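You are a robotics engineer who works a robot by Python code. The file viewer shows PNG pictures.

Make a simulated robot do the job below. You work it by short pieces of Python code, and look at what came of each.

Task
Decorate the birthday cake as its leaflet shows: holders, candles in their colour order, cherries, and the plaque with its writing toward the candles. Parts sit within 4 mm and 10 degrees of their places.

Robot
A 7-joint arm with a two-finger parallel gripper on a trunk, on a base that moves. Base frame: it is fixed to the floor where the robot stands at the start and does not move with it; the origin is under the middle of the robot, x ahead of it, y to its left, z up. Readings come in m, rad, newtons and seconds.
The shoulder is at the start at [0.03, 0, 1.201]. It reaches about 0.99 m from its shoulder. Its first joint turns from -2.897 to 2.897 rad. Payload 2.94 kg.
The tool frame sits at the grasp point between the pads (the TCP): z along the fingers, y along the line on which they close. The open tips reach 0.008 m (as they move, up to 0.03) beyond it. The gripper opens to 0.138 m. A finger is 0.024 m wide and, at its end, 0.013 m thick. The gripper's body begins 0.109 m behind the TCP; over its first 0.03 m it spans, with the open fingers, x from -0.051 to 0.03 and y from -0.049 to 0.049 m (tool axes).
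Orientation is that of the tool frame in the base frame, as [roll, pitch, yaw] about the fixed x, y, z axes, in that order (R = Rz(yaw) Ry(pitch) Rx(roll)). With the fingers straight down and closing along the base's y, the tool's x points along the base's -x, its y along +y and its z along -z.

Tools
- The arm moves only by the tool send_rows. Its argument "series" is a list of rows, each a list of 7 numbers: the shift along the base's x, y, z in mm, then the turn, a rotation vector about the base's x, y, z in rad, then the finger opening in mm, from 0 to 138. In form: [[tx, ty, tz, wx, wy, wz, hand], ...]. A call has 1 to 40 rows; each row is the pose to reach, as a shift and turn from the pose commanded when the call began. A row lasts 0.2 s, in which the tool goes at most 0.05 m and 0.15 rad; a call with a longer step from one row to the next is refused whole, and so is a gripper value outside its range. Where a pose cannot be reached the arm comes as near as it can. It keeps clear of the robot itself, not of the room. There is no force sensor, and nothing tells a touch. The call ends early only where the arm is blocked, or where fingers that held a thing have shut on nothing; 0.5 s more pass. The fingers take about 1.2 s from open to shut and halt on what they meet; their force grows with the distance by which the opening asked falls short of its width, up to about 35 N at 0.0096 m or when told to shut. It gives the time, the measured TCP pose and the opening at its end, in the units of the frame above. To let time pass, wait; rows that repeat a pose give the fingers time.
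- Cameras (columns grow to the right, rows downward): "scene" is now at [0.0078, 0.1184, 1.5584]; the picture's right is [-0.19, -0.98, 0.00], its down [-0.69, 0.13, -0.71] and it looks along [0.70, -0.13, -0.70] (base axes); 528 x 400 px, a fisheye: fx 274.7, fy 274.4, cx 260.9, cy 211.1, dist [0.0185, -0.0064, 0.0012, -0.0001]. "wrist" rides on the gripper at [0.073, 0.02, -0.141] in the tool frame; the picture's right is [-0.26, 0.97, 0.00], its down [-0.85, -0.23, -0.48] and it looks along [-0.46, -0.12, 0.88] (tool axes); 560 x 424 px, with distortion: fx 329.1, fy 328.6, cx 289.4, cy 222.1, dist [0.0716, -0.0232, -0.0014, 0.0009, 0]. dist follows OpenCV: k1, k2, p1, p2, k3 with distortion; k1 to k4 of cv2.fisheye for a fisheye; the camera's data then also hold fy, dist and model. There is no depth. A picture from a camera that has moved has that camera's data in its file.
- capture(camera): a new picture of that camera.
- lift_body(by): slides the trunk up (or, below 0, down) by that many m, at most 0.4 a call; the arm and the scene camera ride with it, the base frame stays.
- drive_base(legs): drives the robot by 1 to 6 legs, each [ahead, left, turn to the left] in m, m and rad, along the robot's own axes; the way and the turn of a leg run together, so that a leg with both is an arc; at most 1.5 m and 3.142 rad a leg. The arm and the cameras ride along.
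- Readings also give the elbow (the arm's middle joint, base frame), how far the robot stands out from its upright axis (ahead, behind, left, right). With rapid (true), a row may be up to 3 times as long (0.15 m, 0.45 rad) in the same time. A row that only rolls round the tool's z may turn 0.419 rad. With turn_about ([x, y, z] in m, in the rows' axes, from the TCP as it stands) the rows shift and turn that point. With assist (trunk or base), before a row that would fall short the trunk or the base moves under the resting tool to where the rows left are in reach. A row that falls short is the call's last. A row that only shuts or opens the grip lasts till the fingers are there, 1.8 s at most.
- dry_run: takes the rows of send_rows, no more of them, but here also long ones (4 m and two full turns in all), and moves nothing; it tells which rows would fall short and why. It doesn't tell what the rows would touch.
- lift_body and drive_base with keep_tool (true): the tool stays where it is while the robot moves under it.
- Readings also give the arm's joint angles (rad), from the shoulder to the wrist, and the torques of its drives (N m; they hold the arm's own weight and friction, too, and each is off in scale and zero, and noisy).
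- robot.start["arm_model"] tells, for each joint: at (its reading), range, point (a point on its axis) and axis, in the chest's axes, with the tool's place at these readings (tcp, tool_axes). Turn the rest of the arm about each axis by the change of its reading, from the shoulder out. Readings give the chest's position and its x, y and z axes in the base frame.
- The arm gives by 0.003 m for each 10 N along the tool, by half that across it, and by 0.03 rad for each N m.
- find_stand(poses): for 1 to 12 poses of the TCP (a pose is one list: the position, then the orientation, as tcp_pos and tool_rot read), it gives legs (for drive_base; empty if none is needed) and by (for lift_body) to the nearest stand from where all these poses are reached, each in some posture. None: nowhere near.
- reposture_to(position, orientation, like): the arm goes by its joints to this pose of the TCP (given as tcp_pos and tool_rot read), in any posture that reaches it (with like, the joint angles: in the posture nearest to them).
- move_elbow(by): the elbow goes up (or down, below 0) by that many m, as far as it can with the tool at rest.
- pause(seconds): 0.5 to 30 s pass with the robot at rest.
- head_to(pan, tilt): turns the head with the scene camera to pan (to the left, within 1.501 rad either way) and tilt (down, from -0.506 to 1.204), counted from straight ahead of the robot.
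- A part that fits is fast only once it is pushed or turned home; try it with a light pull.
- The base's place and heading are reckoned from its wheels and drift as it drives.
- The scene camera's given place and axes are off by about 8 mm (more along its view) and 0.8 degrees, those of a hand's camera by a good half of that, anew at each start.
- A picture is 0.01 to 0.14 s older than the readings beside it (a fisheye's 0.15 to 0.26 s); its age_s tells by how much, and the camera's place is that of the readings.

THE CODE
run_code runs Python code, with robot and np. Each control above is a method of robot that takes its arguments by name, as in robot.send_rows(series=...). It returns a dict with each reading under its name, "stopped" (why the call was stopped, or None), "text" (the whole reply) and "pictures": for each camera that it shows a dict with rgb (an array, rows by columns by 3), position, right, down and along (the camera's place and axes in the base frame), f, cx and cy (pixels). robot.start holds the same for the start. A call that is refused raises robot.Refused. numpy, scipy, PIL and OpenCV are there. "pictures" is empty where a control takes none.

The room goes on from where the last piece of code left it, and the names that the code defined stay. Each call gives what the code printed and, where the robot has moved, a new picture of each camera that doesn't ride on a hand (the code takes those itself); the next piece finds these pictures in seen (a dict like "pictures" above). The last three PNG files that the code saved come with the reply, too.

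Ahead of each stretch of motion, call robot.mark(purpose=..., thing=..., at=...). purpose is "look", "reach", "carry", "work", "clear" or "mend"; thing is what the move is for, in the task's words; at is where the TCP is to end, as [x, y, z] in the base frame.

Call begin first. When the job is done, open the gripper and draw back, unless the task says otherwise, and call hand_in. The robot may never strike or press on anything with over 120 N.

Request:
begin()

```text
The code runs in /workdir/runs/start0.
t: 0.0
tcp_pos: [0.4401, -0.0674, 1.1879]
tool_rot: [-3.141, -0.001, 3.141]
finger_gap: 0.1381
joint angles: [-0.159, 0.129, -0.353, 1.819, 0.047, 1.203, -0.208]
joint torques: [0.55, -11.94, -1.03, -9.74, -0.02, 0.27, 0.05]
elbow: [0.109, 0.0014, 1.554]
trunk travel left (down, up): [-0.421, 0.033]
robot x, y, heading: [-0.001, -0.0004, 0.001]
stands out: [0.492, 0.283, 0.283, 0.283]
chest position: [0.0003, 0.0002, 1.2007]
chest axes: [[1.0, 0.0, 0.0], [0.0, 1.0, 0.0], [0.0, 0.0, 1.0]]
head pan, tilt: [-0.187, 0.775]
at 0 s; pictures: scene
```

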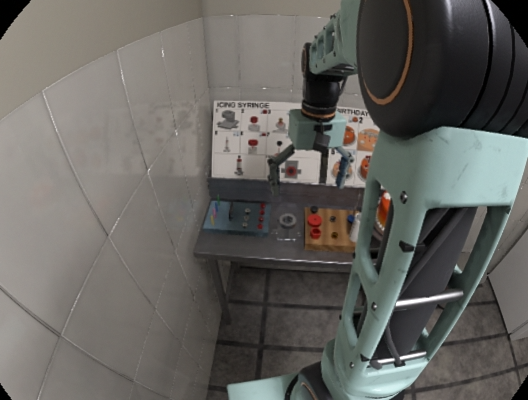

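```python
from PIL import Image
import cv2, json
print(robot.start.keys())
for k,v in robot.start.items():
    if k not in('pictures',): print(k, v)
def save(p,name,scale=2,crop=None):
    im=p['rgb'] if isinstance(p,dict) else p
    im=np.asarray(im).astype(np.uint8)
    if crop: im=im[crop[1]:crop[3],crop[0]:crop[2]]
    im=cv2.resize(im,None,fx=scale,fy=scale,interpolation=cv2.INTER_CUBIC)
    Image.fromarray(im).save(name)
r=robot.capture(camera='wrist')
print({k:v for k,v in r['pictures']['wrist'].items() if k!='rgb'})
w0=r['pictures']['wrist']
save(w0,'w0.png')
s0=robot.start['pictures']['scene']
print({k:v for k,v in s0.items() if k!='rgb'})
save(s0,'s0.png',5,(180,80,420,280))
print([m for m in dir(robot) if not m.startswith('_')])
```

```text
dict_keys(['stopped', 'text', 't', 'tcp_pos', 'tool_rot', 'finger_gap', 'joint angles', 'joint torques', 'elbow', 'trunk travel left (down, up)', 'robot x, y, heading', 'stands out', 'chest position', 'chest axes', 'head pan, tilt', 'pictures', 'arm_model'])
stopped None
text t: 0.0
tcp_pos: [0.4401, -0.0674, 1.1879]
tool_rot: [-3.141, -0.001, 3.141]
finger_gap: 0.1381
joint angles: [-0.159, 0.129, -0.353, 1.819, 0.047, 1.203, -0.208]
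joint torques: [0.55, -11.94, -1.03, -9.74, -0.02, 0.27, 0.05]
elbow: [0.109, 0.0014, 1.554]
trunk travel left (down, up): [-0.421, 0.033]
robot x, y, heading: [-0.001, -0.0004, 0.001]
stands out: [0.492, 0.283, 0.283, 0.283]
chest position: [0.0003, 0.0002, 1.2007]
chest axes: [[1.0, 0.0, 0.0], [0.0, 1.0, 0.0], [0.0, 0.0, 1.0]]
head pan, tilt: [-0.187, 0.775]
t 0.0
tcp_pos [0.4401, -0.0674, 1.1879]
tool_rot [-3.141, -0.001, 3.141]
finger_gap 0.1381
joint angles [-0.159, 0.129, -0.353, 1.819, 0.047, 1.203, -0.208]
joint torques [0.55, -11.94, -1.03, -9.74, -0.02, 0.27, 0.05]
elbow [0.109, 0.0014, 1.554]
trunk travel left (down, up) [-0.421, 0.033]
robot x, y, heading [-0.001, -0.0004, 0.001]
stands out [0.492, 0.283, 0.283, 0.283]
chest position [0.0003, 0.0002, 1.2007]
chest axes [[1.0, 0.0, 0.0], [0.0, 1.0, 0.0], [0.0, 0.0, 1.0]]
head pan, tilt [-0.187, 0.775]
arm_model {'at': [-0.15917, 0.12863, -0.35221, 1.81846, 0.04695, 1.20201, -0.20769], 'range': [[-2.86234, 2.86234], [-1.46608, 2.05949], [-2.56563, 2.56563], [0.03491, 2.56563], [-2.86234, 2.86234], [-2.00713, 2.00713], [-3.00197, 3.00197]], 'point': [[0.03, 0.0, -0.14], [0.03, 0.0, 0.0], [0.0437, 0.0022, 0.1071], [0.1089, 0.0007, 0.3529], [0.2235, -0.0218, 0.3445], [0.4408, -0.0675, 0.2589], [0.4409, -0.0676, 0.1889]], 'axis': [[0.0, 0.0, -1.0], [-0.1584, 0.9874, 0.0], [0.1266, 0.0203, 0.9917], [0.1891, 0.981, -0.0442], [0.913, -0.1922, -0.3597], [0.2058, 0.9786, -0.0005], [0.0006, -0.0006, -1.0]], 'slides': [False, False, False, False, False, False, False], 'tcp': [0.441, -0.0677, -0.0131], 'tool_axes': [[-1.0, -0.0004, -0.0006], [-0.0004, 1.0, -0.0006], [0.0006, -0.0006, -1.0]]}
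{'position': array([ 0.3701, -0.0465,  1.3288]), 'right': array([ 0.2612,  0.9653, -0.0012]), 'down': array([ 0.8492, -0.2291,  0.4758]), 'along': array([ 0.459 , -0.1253, -0.8795]), 'f': 329.1, 'cx': 289.4, 'cy': 222.1, 'fy': 328.6, 'dist': array([ 0.0716, -0.0232, -0.0014,  0.0009,  0.    ]), 'model': 'radial', 'age_s': 0.029}
{'position': array([0.0078, 0.1184, 1.5584]), 'right': array([-0.1852, -0.9827,  0.    ]), 'down': array([-0.6872,  0.1295, -0.7148]), 'along': array([ 0.7025, -0.1324, -0.6993]), 'f': 274.7, 'cx': 260.9, 'cy': 211.1, 'fy': 274.4, 'dist': array([ 0.0185, -0.0064,  0.0012, -0.0001]), 'model': 'fisheye', 'age_s': 0.177}
['Refused', 'start']
at 0 s; pictures: w0.png, s0.png
```

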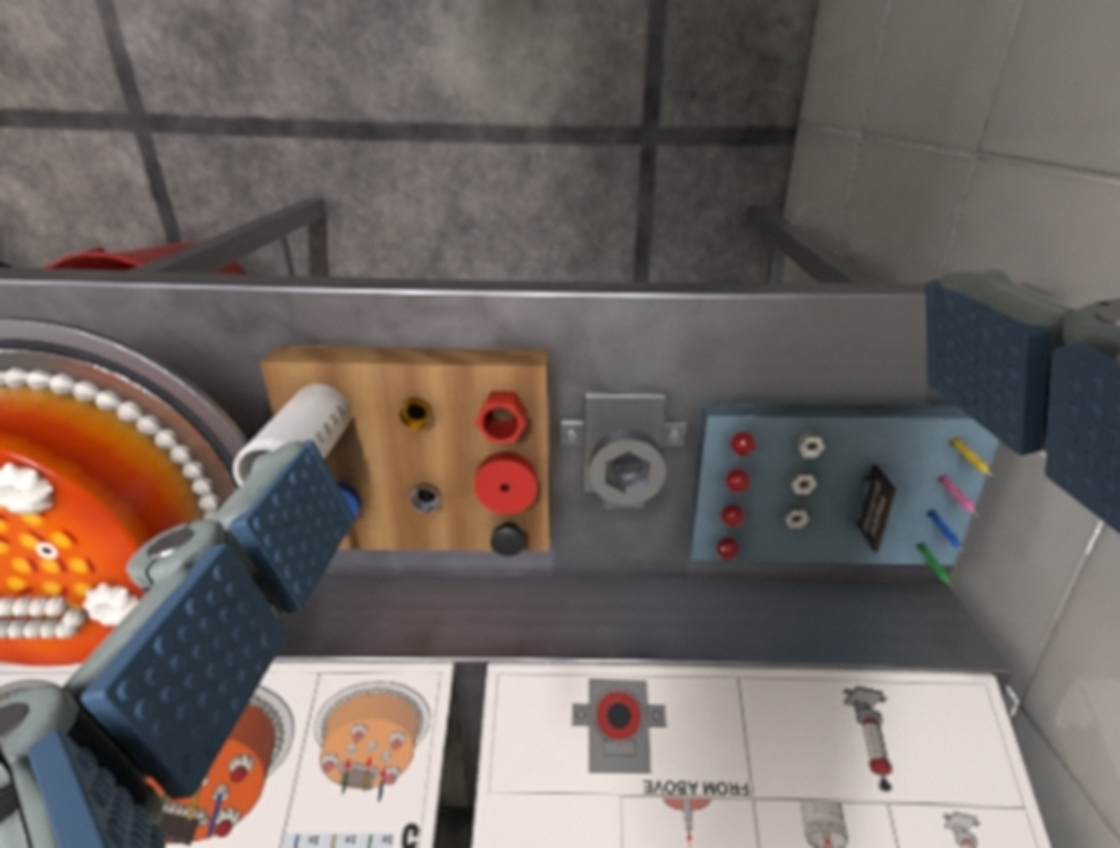

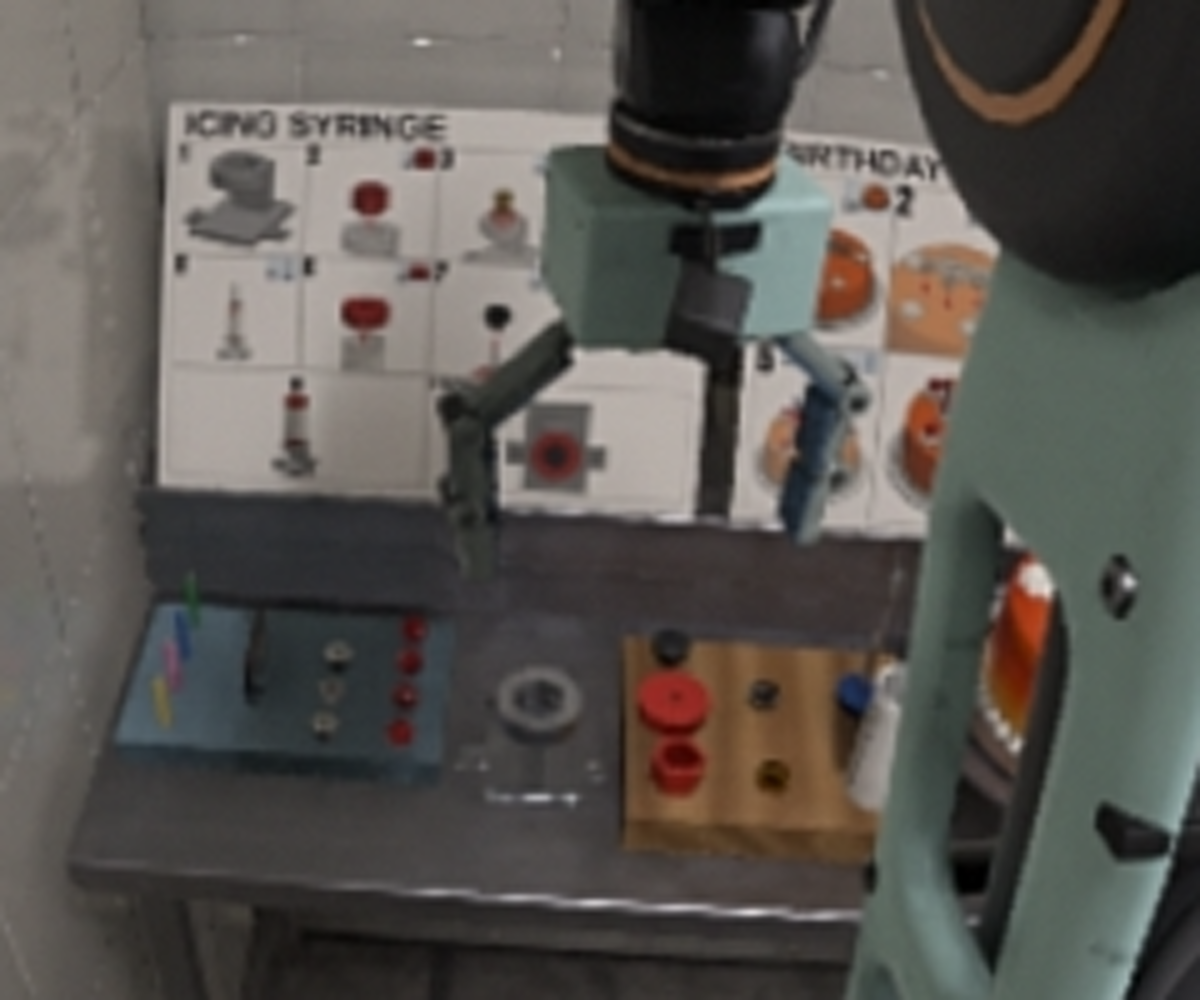

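```python
from scipy.spatial.transform import Rotation as Rot
np.set_printoptions(precision=4,suppress=True)
def Kof(p): return np.array([[p['f'],0,p['cx']],[0,p.get('fy',p['f']),p['cy']],[0,0,1.]])
def Rof(p):
    M=np.array([p['right'],p['down'],p['along']]).T
    U,S,Vt=np.linalg.svd(M); return U@Vt
def ray(p,u,v):
    pt=np.array([[[u,v]]],float); d=np.array(p['dist'],float)
    if p['model']=='fisheye': n=cv2.fisheye.undistortPoints(pt,Kof(p),d.reshape(4,1))[0,0]
    else: n=cv2.undistortPoints(pt,Kof(p),d)[0,0]
    r=Rof(p)@np.array([n[0],n[1],1]); return np.array(p['position'],float), r/np.linalg.norm(r)
def proj(p,X):
    X=np.atleast_2d(np.array(X,float)); Xc=(X-np.array(p['position']))@Rof(p); d=np.array(p['dist'],float)
    if p['model']=='fisheye': uv=cv2.fisheye.projectPoints(Xc.reshape(-1,1,3),np.zeros(3),np.zeros(3),Kof(p),d.reshape(4,1))[0]
    else: uv=cv2.projectPoints(Xc.reshape(-1,1,3),np.zeros(3),np.zeros(3),Kof(p),d)[0]
    uv=uv.reshape(-1,2); return uv[0] if len(uv)==1 else uv
def onz(p,u,v,z):
    o,d=ray(p,u,v); return o+d*(z-o[2])/d[2]
def tri(obs):
    A=np.zeros((3,3));b=np.zeros(3);R=[]
    for p,u,v in obs:
        o,d=ray(p,u,v);M=np.eye(3)-np.outer(d,d);A+=M;b+=M@o;R.append((o,M))
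    X=np.linalg.solve(A,b); return X,[float(np.linalg.norm(M@(X-o))*1000) for o,M in R]
def S(x,y): return (s0,180+(x+.5)/5-.5,80+(y+.5)/5-.5)
def W(x,y): return (w0,(x+.5)/2-.5,(y+.5)/2-.5)
for n,a,b in [('cherry1',S(401,733),W(742,443)),('cherry4',S(414,629),W(728,548)),('h1',S(324,725),W(812,446)),('h3',S(337,654),W(797,518)),('red',S(674,697),W(505,487)),('blk',S(671,645),W(508,539)),('tray corner',S(441,764),W(705,416)),('board corner',S(624,819),W(548,366)),('leaf syr',S(556,455),W(618,715)),('leaf corner',S(695,515),W(488,666)),('leaf cake',S(730,520),W(452,665)),('yellow top',S(160,680),W(988,470)),('green top',S(191,575),W(947,581))]:
    print(n,*tri([a,b]))
```

```text
cherry1 [0.6386 0.0083 0.8653] [6.410695721387393, 6.410695721387458]
cherry4 [ 0.7291 -0.0189  0.8759] [6.341224780101965, 6.341224780101983]
h1 [0.651  0.0593 0.8715] [6.694128995904741, 6.694128995904649]
h3 [0.7115 0.0401 0.878 ] [6.099688874908203, 6.0996888749082405]
red [ 0.6334 -0.1879  0.8634] [5.339421378277365, 5.339421378277285]
blk [ 0.6821 -0.2011  0.8668] [5.710023007232848, 5.710023007232897]
tray corner [ 0.614  -0.0149  0.8544] [5.919235377150174, 5.919235377150311]
board corner [ 0.5441 -0.1248  0.8498] [5.396101352503478, 5.3961013525034085]
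leaf syr [ 0.7556 -0.1259  0.9998] [5.513295643168232, 5.5132956431683295]
leaf corner [ 0.7855 -0.2507  0.902 ] [6.728691293544351, 6.72869129354422]
leaf cake [ 0.8098 -0.2974  0.8693] [4.43343540123831, 4.433435401238177]
yellow top [0.6739 0.1649 0.9143] [7.389478435975852, 7.3894784359757235]
green top [0.7648 0.1347 0.9227] [4.971188677424315, 4.9711886774243865]
at 0 s; pictures: none, as the robot has not moved
```

```python
# table edge
for z in (0.80,0.82):
    a=onz(*W(0,284),z);b=onz(*W(900,295),z);print(z,a,b,np.degrees(np.arctan2(b[0]-a[0],b[1]-a[1])))
print('leaf BL',tri([S(160,485),W(995,676)]))
print('leaf mid line',tri([S(433,378),W(757,798)]),tri([S(430,498),W(738,673)]))
print('leaf left line',tri([S(170,364),W(1024,803)]))
# floor line of left wall
print('wall floor',onz(*W(822,0),0),onz(*W(795,160),0),onz(*W(775,280),0))
print(onz(s0,204,398,0),onz(s0,218,335,0))
print('table corner',onz(*S(70,858),0.81), onz(*S(850,910),0.81))
for z in (0.9,0.95): print('cake',onz(*W(0,540),z))
print(robot.find_stand(poses=[[0.765,0.135,0.92,np.pi,0,np.pi],[0.674,0.165,0.90,np.pi,0,np.pi],[0.55,-0.55,0.95,np.pi,0,np.pi]]))
save(s0,'s0.png',2.5)
```

```text
0.8 [ 0.3911 -0.5213  0.8   ] [0.5815 0.1609 0.8   ] 15.598062973580118
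0.82 [ 0.3903 -0.5034  0.82  ] [0.5735 0.1531 0.82  ] 15.59806297358012
leaf BL (array([0.8264, 0.1488, 0.9616]), [5.88732730450891, 5.887327304509018])
leaf mid line (array([ 0.7687, -0.0426,  1.0654]), [5.311196961076137, 5.311196961076609]) (array([ 0.7577, -0.0363,  0.9764]), [8.535444805407964, 8.535444805407883])
leaf left line (array([0.8669, 0.1304, 1.0349]), [2.4260979902756294, 2.42609799027551])
wall floor [0.3672 0.3639 0.    ] [0.5944 0.2996 0.    ] [0.8036 0.24   0.    ]
[0.2355 0.3824 0.    ] [0.6013 0.2616 0.    ]
table corner [0.6072 0.2429 0.81  ] [ 0.4618 -0.2745  0.81  ]
cake [ 0.5587 -0.5624  0.9   ]
cake [ 0.5367 -0.5022  0.95  ]
{'stopped': None, 'text': 'legs: [[0.225, -0.075, 0.0]]\nby: 0.0', 'legs': [[0.225, -0.075, 0.0]], 'by': 0.0, 'pictures': {}}
at 0 s; pictures: scene, s0.png
```

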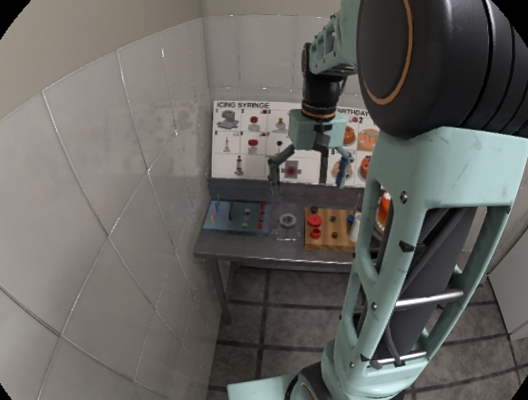

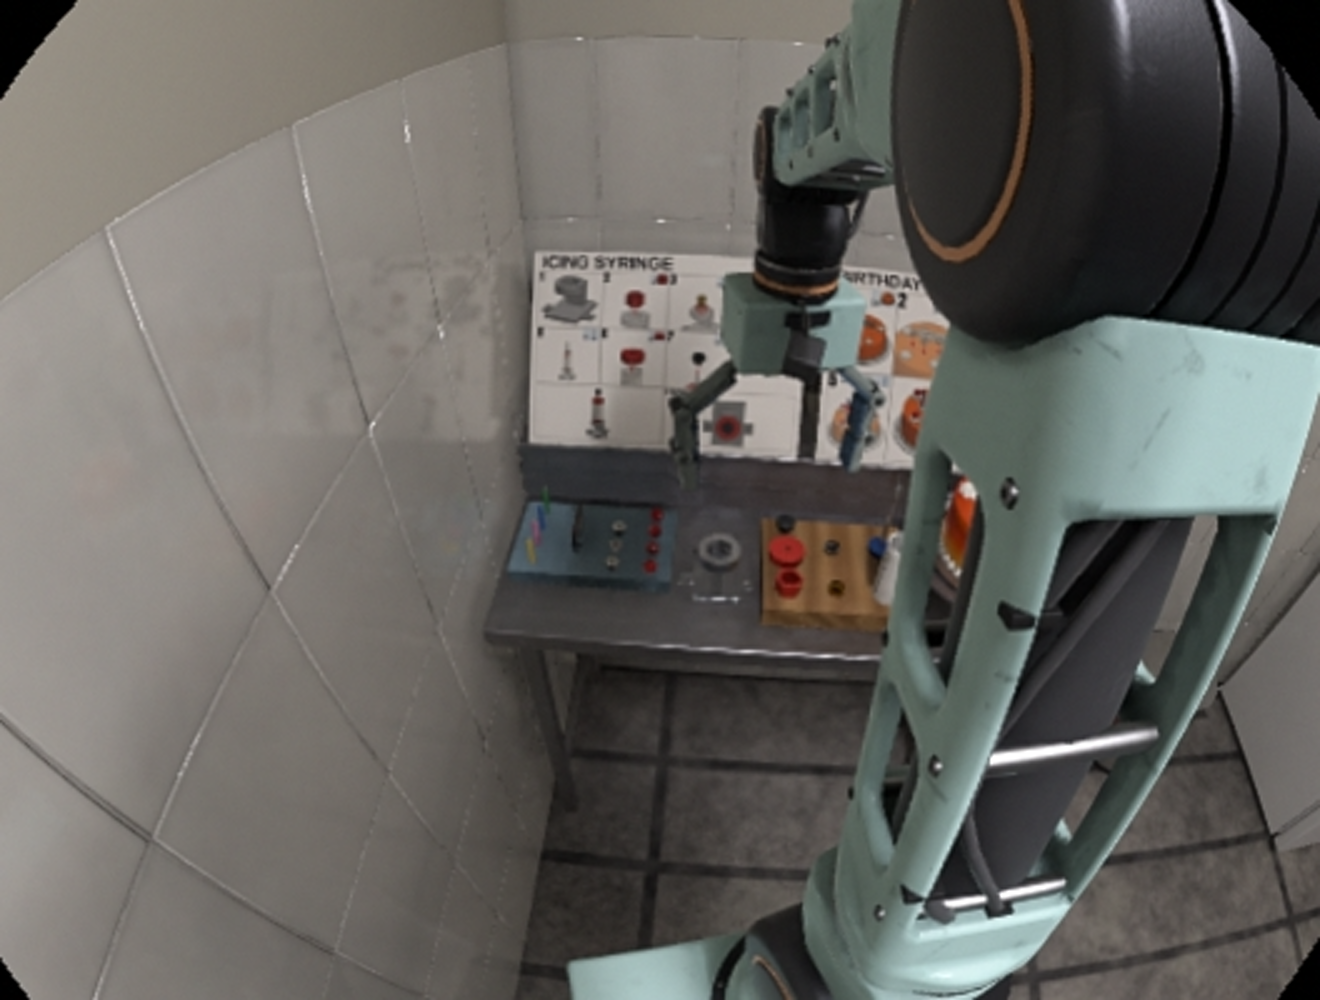

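```python
TH=np.radians(-15.6)
N=np.array([np.cos(TH),np.sin(TH),0]);T=np.array([-np.sin(TH),np.cos(TH),0]);Z=np.array([0,0,1.])
def B(n,t,z): return n*N+t*T+z*Z
def NT(p): p=np.array(p);return np.array([p@N,p@T,p@Z]).T
robot.mark(purpose='reach',thing='the table with the birthday cake and its parts',at=B(0.61,-0.087,1.188).tolist())
last=robot.drive_base(legs=[[0.166,-0.043,float(TH)]])
print(last['text'])
w1=robot.capture(camera='wrist')['pictures']['wrist']
s1=robot.capture(camera='scene')['pictures']['scene']
save(w1,'w1.png');save(s1,'s1.png',2.5)
```

```text
t: 1.7
tcp_pos: [0.5617, -0.2432, 1.1885]
tool_rot: [3.141, 0.0, 2.877]
finger_gap: 0.1381
joint angles: [-0.159, 0.129, -0.353, 1.819, 0.047, 1.203, -0.208]
joint torques: [0.41, -11.95, -0.94, -9.72, -0.07, 0.26, 0.06]
elbow: [0.2593, -0.0885, 1.5537]
trunk travel left (down, up): [-0.421, 0.033]
robot x, y, heading: [0.1558, -0.0649, -0.264]
stands out: [0.492, 0.283, 0.283, 0.283]
chest position: [0.1542, -0.0615, 1.2006]
chest axes: [[0.965, -0.2621, -0.0003], [0.2621, 0.965, 0.0001], [0.0002, -0.0002, 1.0]]
head pan, tilt: [-0.187, 0.775]
at 2 s; pictures: scene, w1.png, s1.png
```

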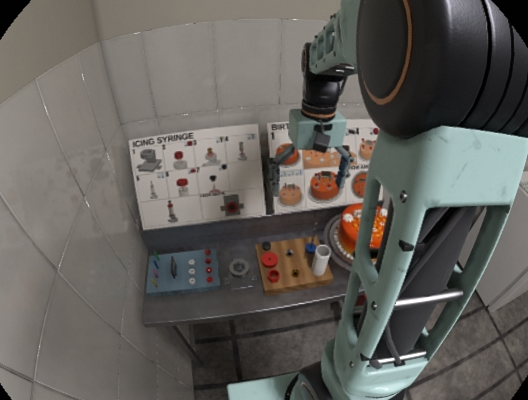

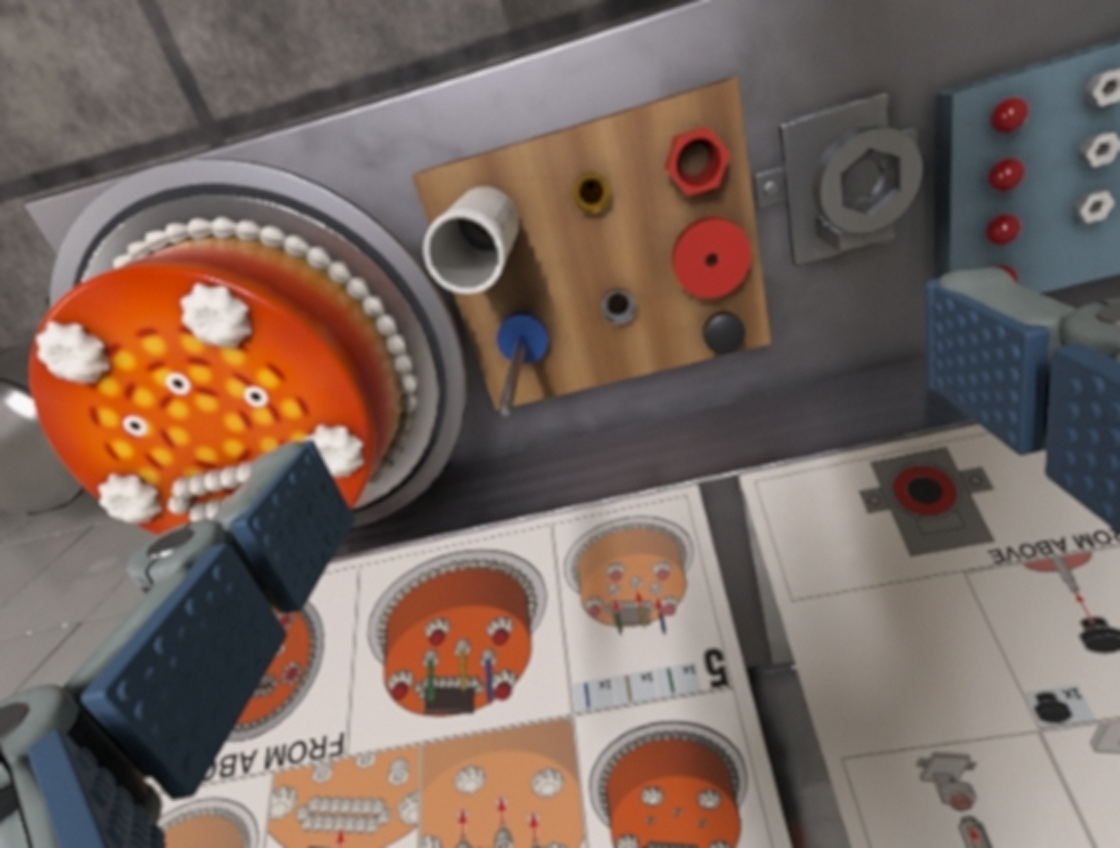

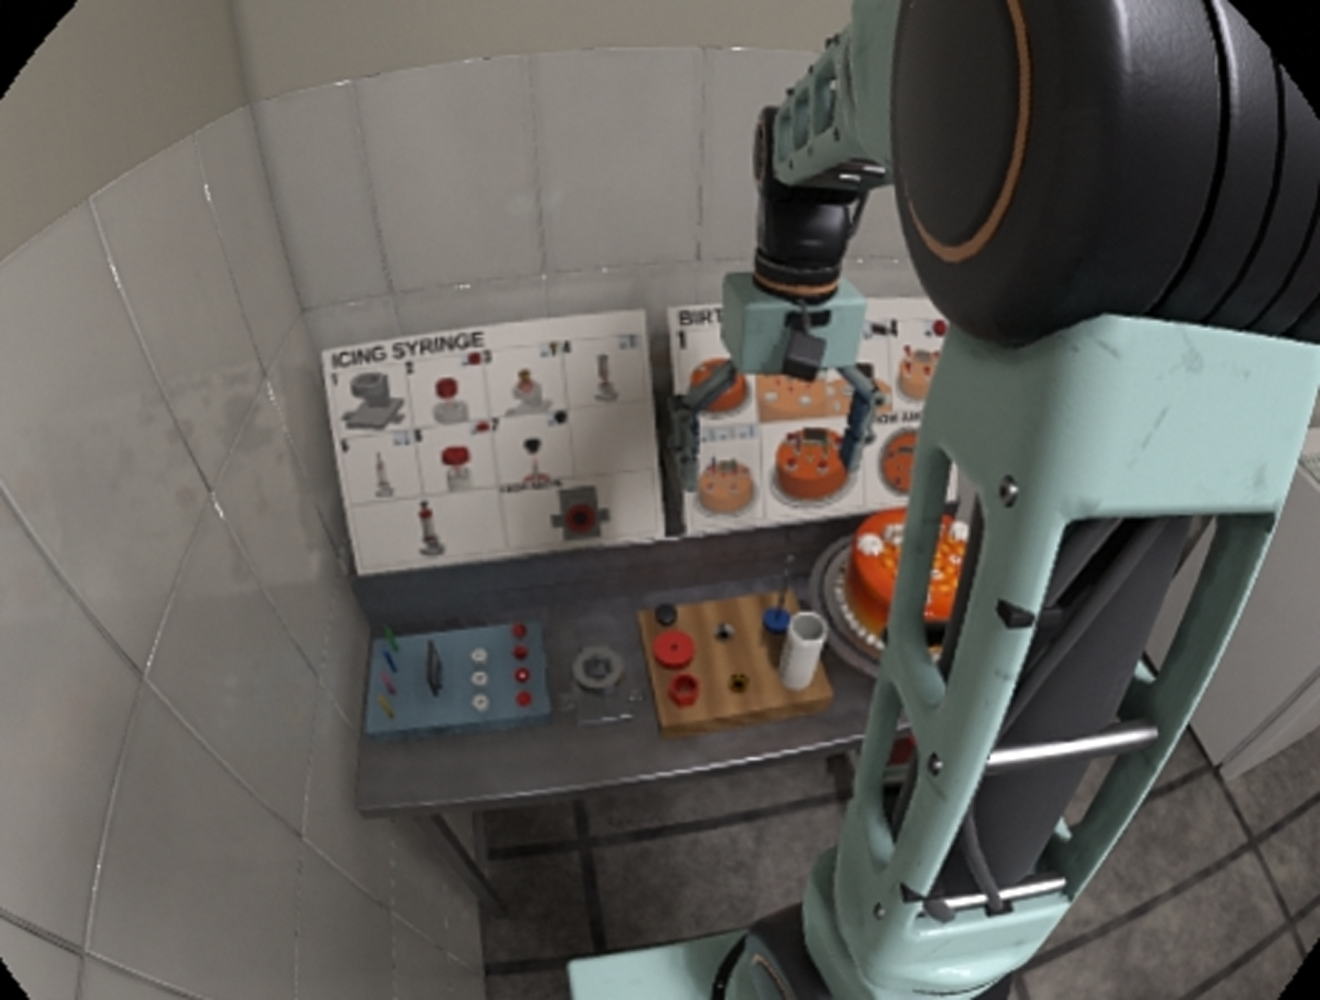

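```python
def P(p,x,y,s=2,off=(0,0)): return (p,off[0]+(x+.5)/s-.5,off[1]+(y+.5)/s-.5)
for n,o in [('red',[P(w0,505,487),P(w1,711,260)]),('blk',[P(w0,508,539),P(w1,724,332)]),('cherry1',[P(w0,742,443),P(w1,1009,115)]),('h3',[P(w0,797,518),P(w1,1097,207)]),('sock',[P(w0,47,551),P(w1,256,397)]),('leafBL',[P(w0,452,665),P(w1,697,484)]),('leafBL',[P(s1,686,535,2.5),P(w1,697,484)]),('syr',[P(w0,618,715),P(w1,925,489)]),('rod',[P(s1,791,556,2.5),P(w1,505,411)]),('five',[P(w0,412,835),P(w1,715,662)]),('boardcorner',[P(w0,548,366),P(w1,737,79)])]:
    X,e=tri(o);print(n,NT(X),e)
X,e=tri([P(s0,535,252,2.5),P(s1,322,351,2.5)]);print('leaf top left',NT(X),e)
X,e=tri([P(s0,530,443,2.5),P(s1,358,575,2.5)]);print('leaf bottom left',NT(X),e)
for uv in [(256,397),(178,383),(135,426),(215,315),(72,352),(128,498),(335,450)]:
    print(NT(onz(*P(w1,*uv),0.97)))
```

```text
red [ 0.6584 -0.0038  0.8693] [1.0676332064400877, 1.0676332064402947]
blk [ 0.7109 -0.0032  0.8701] [1.4687734132021064, 1.4687734132022354]
cherry1 [0.6236 0.1896 0.8551] [1.3707652000507862, 1.3707652000508168]
h3 [0.6949 0.2447 0.8584] [1.6481813799061116, 1.6481813799063174]
sock [ 0.6407 -0.2852  0.977 ] [0.7377189865288669, 0.7377189865289028]
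leafBL [ 0.7924 -0.0467  0.9334] [1.3244564037037594, 1.3244564037039865]
leafBL [ 0.7887 -0.0501  0.9317] [6.5055536383634145, 6.5055536383634225]
syr [0.8089 0.0895 0.9685] [1.6545772953245932, 1.6545772953243318]
rod [ 0.6844 -0.1534  0.9756] [4.889240348413624, 4.889240348413767]
five [ 0.8572 -0.0633  1.0326] [1.587091210137894, 1.587091210137758]
boardcorner [0.5588 0.0317 0.8505] [0.39545899736176326, 0.3954589973617816]
leaf top left [0.9187 0.3715 1.1869] [0.1339679234838717, 0.13396792348399564]
leaf bottom left [0.7833 0.3748 0.9325] [1.4259870979161366, 1.4259870979160663]
[ 0.6432 -0.2889  0.97  ]
[ 0.6242 -0.3272  0.97  ]
[ 0.6429 -0.3661  0.97  ]
[ 0.5929 -0.2862  0.97  ]
[ 0.5932 -0.3727  0.97  ]
[ 0.6871 -0.3987  0.97  ]
[ 0.6877 -0.2599  0.97  ]
at 2 s; pictures: none, as the robot has not moved
```

```python
def Rt(r): return Rot.from_euler('xyz',r['tool_rot']).as_matrix()
for r,p in ((robot.start,w0),(last,w1)):
    print(Rt(r).T@(p['position']-np.array(r['tcp_pos'])), Rot.from_matrix(Rt(r).T@Rof(p)).as_rotvec())
Rtc=Rt(last).T@Rof(w1); ptc=Rt(last).T@(w1['position']-np.array(last['tcp_pos']))
cmdp=np.array(last['tcp_pos'],float); cmdR=Rt(last); cmdg=138.
def Rdown(yaw,pitch=0,roll=0):
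    # yaw (deg) relative to table normal; pitch>0 tilts fingers forward
    return (Rot.from_euler('z',TH+np.radians(yaw))*Rot.from_euler('y',-np.radians(pitch))*Rot.from_euler('x',np.radians(roll))).as_matrix()@np.diag([-1.,1,-1])
from scipy.interpolate import CubicSpline, PchipInterpolator
def plan(p,R=None,g=None,via=(),v=0.04,w=0.12,nmin=2,gspan=(0,1),rspan=(0,1)):
    R=cmdR if R is None else R; g=cmdg if g is None else g
    pts=np.array([cmdp]+[np.array(x) for x in via]+[np.array(p)])
    d=np.r_[0,np.cumsum(np.maximum(np.linalg.norm(np.diff(pts,axis=0),axis=1),1e-7))]
    f=PchipInterpolator(d/d[-1],NT(pts),axis=0)
    uu=np.linspace(0,1,400);pp=f(uu)@np.array([N,T,Z]);L=np.r_[0,np.cumsum(np.linalg.norm(np.diff(pp,axis=0),axis=1))]
    rv=Rot.from_matrix(R@cmdR.T).as_rotvec()
    for n in range(nmin,41):
        k=np.arange(1,n+1); sp=np.minimum(1,np.minimum(k,n+1-k)/2.5); s=np.cumsum(sp)/sp.sum()
        q=np.array([np.interp(s*L[-1],L,pp[:,i]) for i in range(3)]).T; q[-1]=pts[-1]
        sr=np.clip((s-rspan[0])/(rspan[1]-rspan[0]),0,1); sg=np.clip((s-gspan[0])/(gspan[1]-gspan[0]),0,1)
        if np.max(np.diff(np.r_[0,s]))*L[-1]<=v and np.max(np.diff(np.r_[0,sr]))*np.linalg.norm(rv)<=w: break
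    rows=[[*((q[i]-cmdp)*1000),*(rv*sr[i]),cmdg+(g-cmdg)*sg[i]] for i in range(n)]
    return [[float(x) for x in r] for r in rows],np.array(p,float),R,g
LOG=[]
def report(r):
    e=np.degrees(Rot.from_matrix(Rt(r)@cmdR.T).as_rotvec())
    print('t',r['t'],'stopped',r['stopped'],'tcp',NT(r['tcp_pos']),'err mm',NT(np.array(r['tcp_pos'])-cmdp)*1000,'rot err',NT(e),'gap',r['finger_gap'])
    print('   q',r['joint angles'],'tau',r['joint torques'],'chest',r['chest position'])
def go(*a,**k):
    global cmdp,cmdR,cmdg,last
    rows,p,R,g=plan(*a,**k)
    last=robot.send_rows(series=rows); cmdp,cmdR,cmdg=p,R,g
    LOG.append((cmdp.copy(),cmdR.copy(),cmdg,{k:v for k,v in last.items() if k!='pictures'}))
    report(last)
    if last['stopped']: print(last['text'])
    return last
def dry(*a,**k): print(robot.dry_run(series=plan(*a,**k)[0])['text'])
PICS={}
def snap(name,cam='wrist'):
    r=robot.capture(camera=cam);p=r['pictures'][cam]
    p['tcp']=np.array(last['tcp_pos']);p['R']=Rt(last);p['cmdp']=cmdp.copy();p['cmdR']=cmdR.copy();p['gap']=last['finger_gap'];p['q']=last['joint angles']
    PICS[name]=p;return p
R=Rdown(15,0); R=Rot.from_rotvec(-T*np.radians(19)).as_matrix()@R
p=B(0.59,-0.30,1.26)-R@ptc
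print(NT(p),NT((R@Rtc)[:,2]))
dry(p,R)
robot.mark(purpose='look',thing='the leaflet of the birthday cake',at=p.tolist())
go(p,R)
w2=snap('w2');save(w2['rgb'][::-1,::-1],'w2.png',2.5)
s2=snap('s2','scene')
print(last['pictures'].keys())
```

```text
[ 0.0702  0.0208 -0.1408] [-0.3476 -0.4546  1.7917]
[ 0.0717  0.0207 -0.1409] [-0.3466 -0.4547  1.7938]
[ 0.7064 -0.3014  1.1511] [ 0.7363 -0.0024 -0.6766]
every row is in reach
t 3.8 stopped None tcp [ 0.7065 -0.3009  1.1505] err mm [ 0.1565  0.5199 -0.5682] rot err [-0.0303  0.1643  0.1035] gap 0.1381
   q [0.335, 0.431, -0.349, 1.573, 0.422, 0.93, -1.108] tau [0.43, -17.34, -1.36, -10.01, 0.58, -0.23, 0.08] chest [0.1545, -0.0615, 1.2006]
dict_keys([])
at 4 s; pictures: scene, w2.png
```

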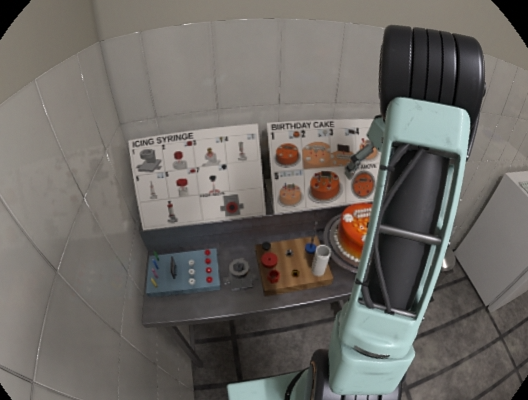

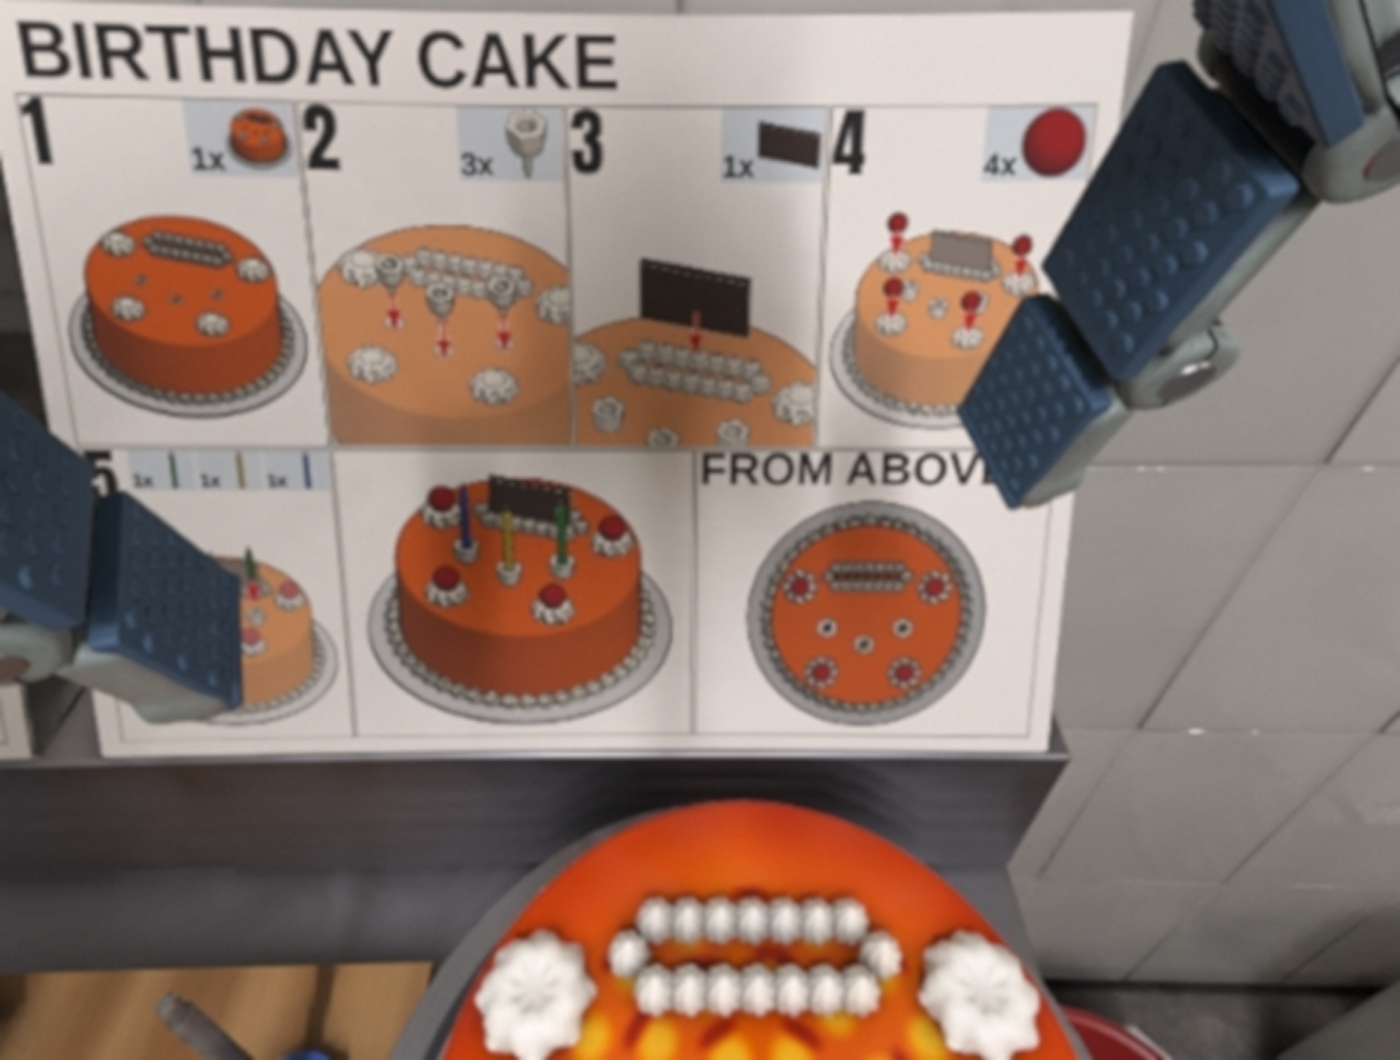

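```python
im=w2['rgb'][::-1,::-1]
save(im,'a.png',6,(115,35,345,185))
save(im,'b.png',5,(135,175,420,300))
save(w1,'c.png',6,(5,110,215,280))
```

```text
at 4 s; pictures: a.png, b.png, c.png
```

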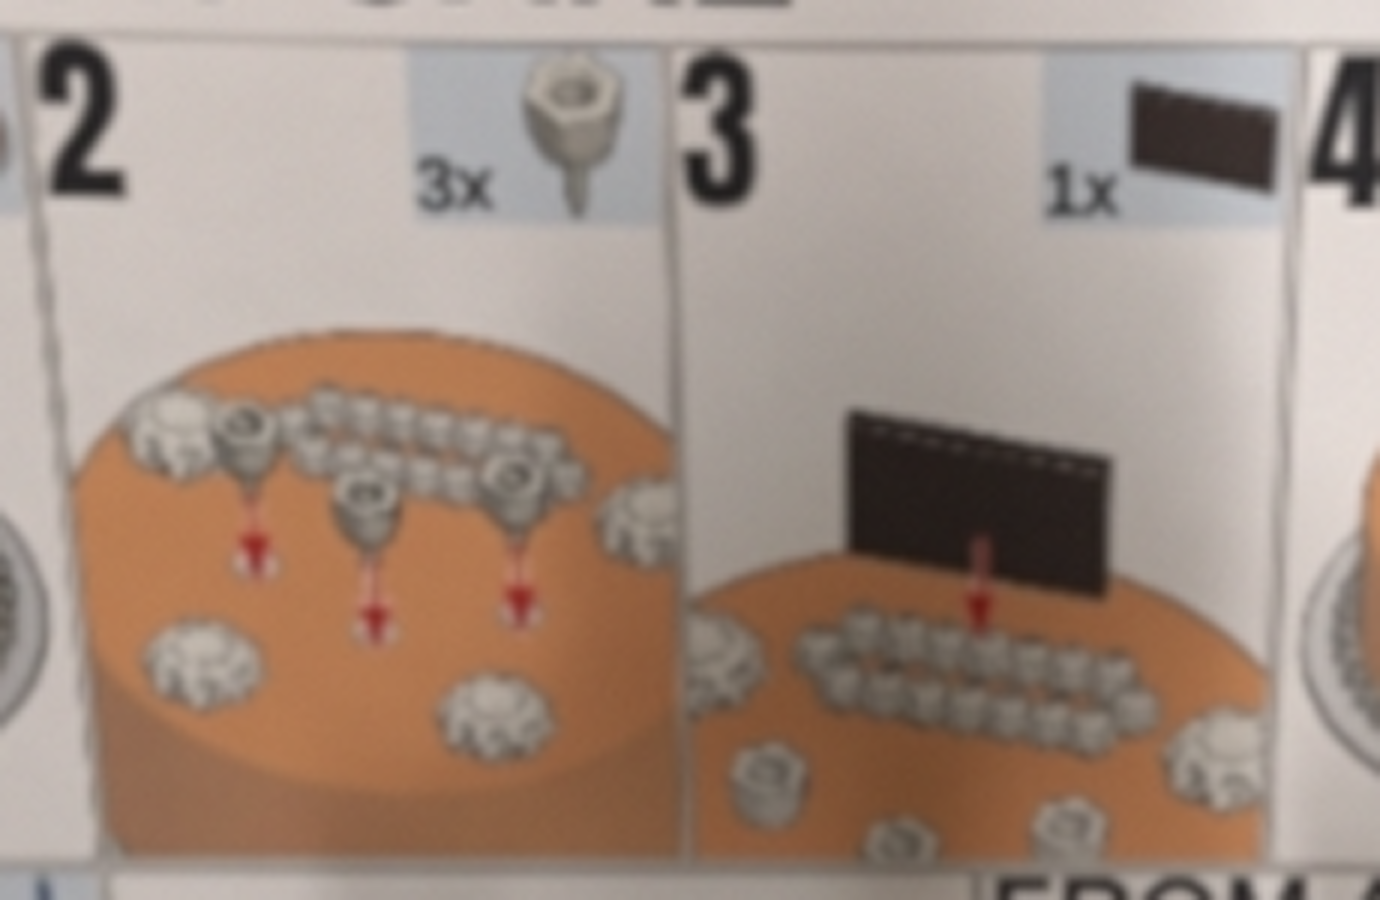

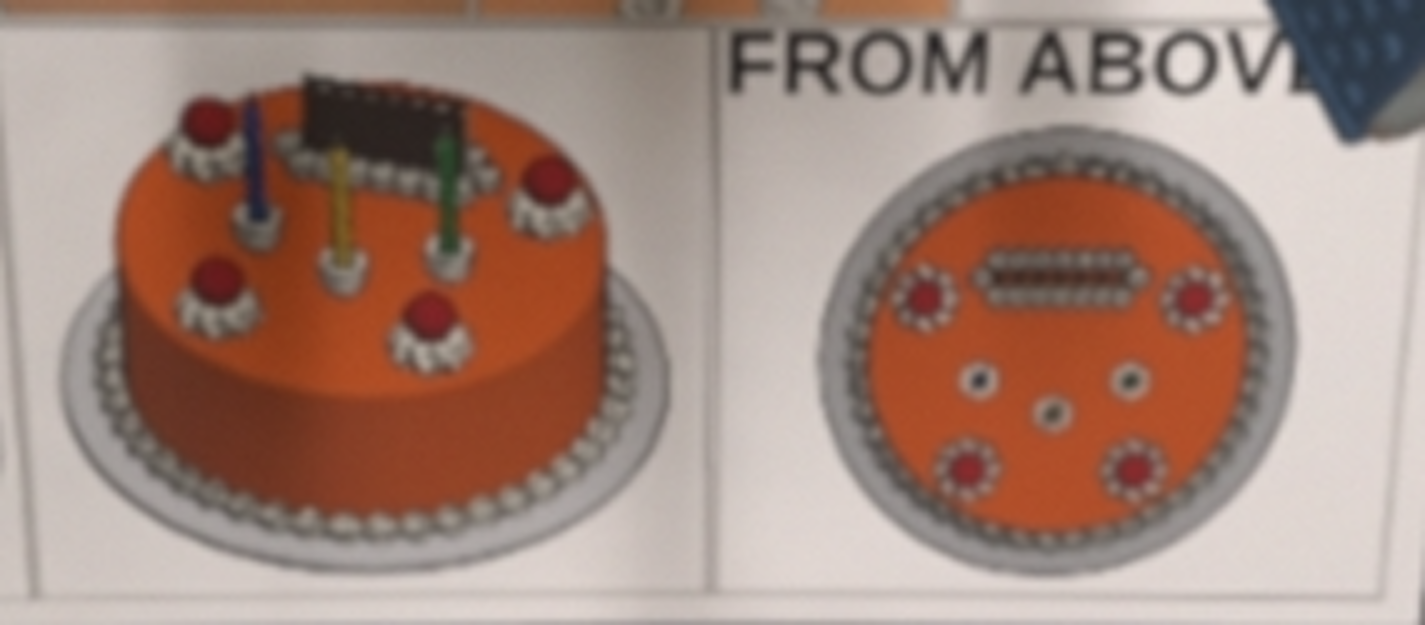

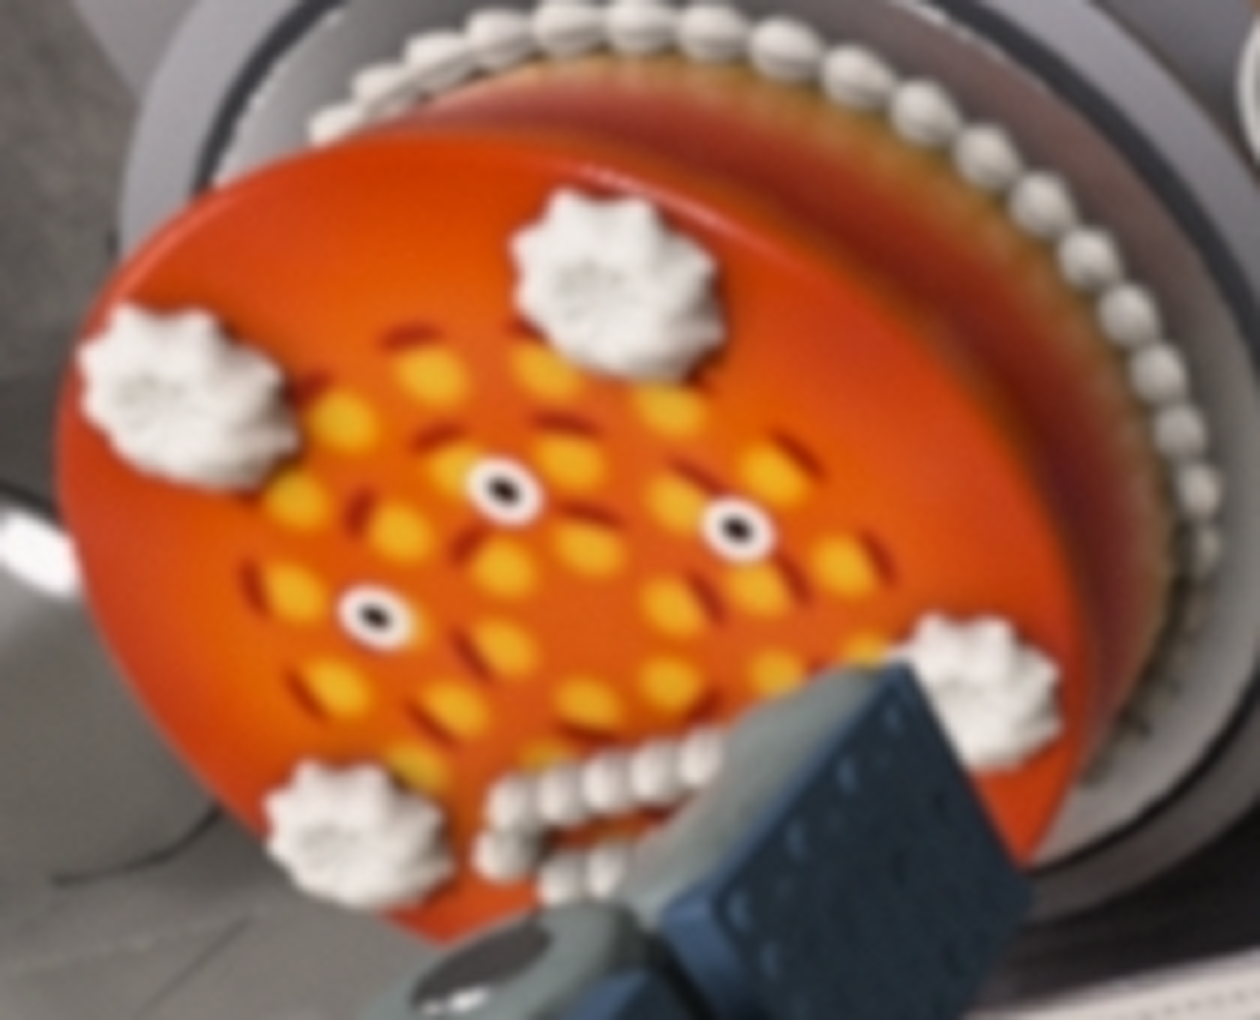

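```python
p=B(0.63,0.235,1.01)
dry(p,Rdown(0),34,via=[B(0.65,0.05,1.11)])
robot.mark(purpose='reach',thing='first holder',at=B(0.625,0.245,0.88).tolist())
go(p,Rdown(0),34,via=[B(0.65,0.05,1.11)],v=0.048)
w3=snap('w3');save(w3,'w3.png',2.5)
s3=snap('s3','scene');save(s3,'s3.png',2.5)
```

```text
every row is in reach
t 7.1 stopped None tcp [0.6292 0.2362 1.0089] err mm [-0.8407  1.1942 -1.1   ] rot err [-0.2633 -0.229  -0.0762] gap 0.0333
   q [-0.648, 0.56, -0.161, 1.745, 0.106, 0.845, 0.449] tau [0.88, -18.2, -1.0, -8.14, 0.12, 0.17, 0.02] chest [0.1545, -0.0617, 1.2006]
at 7 s; pictures: scene, w3.png, s3.png
```

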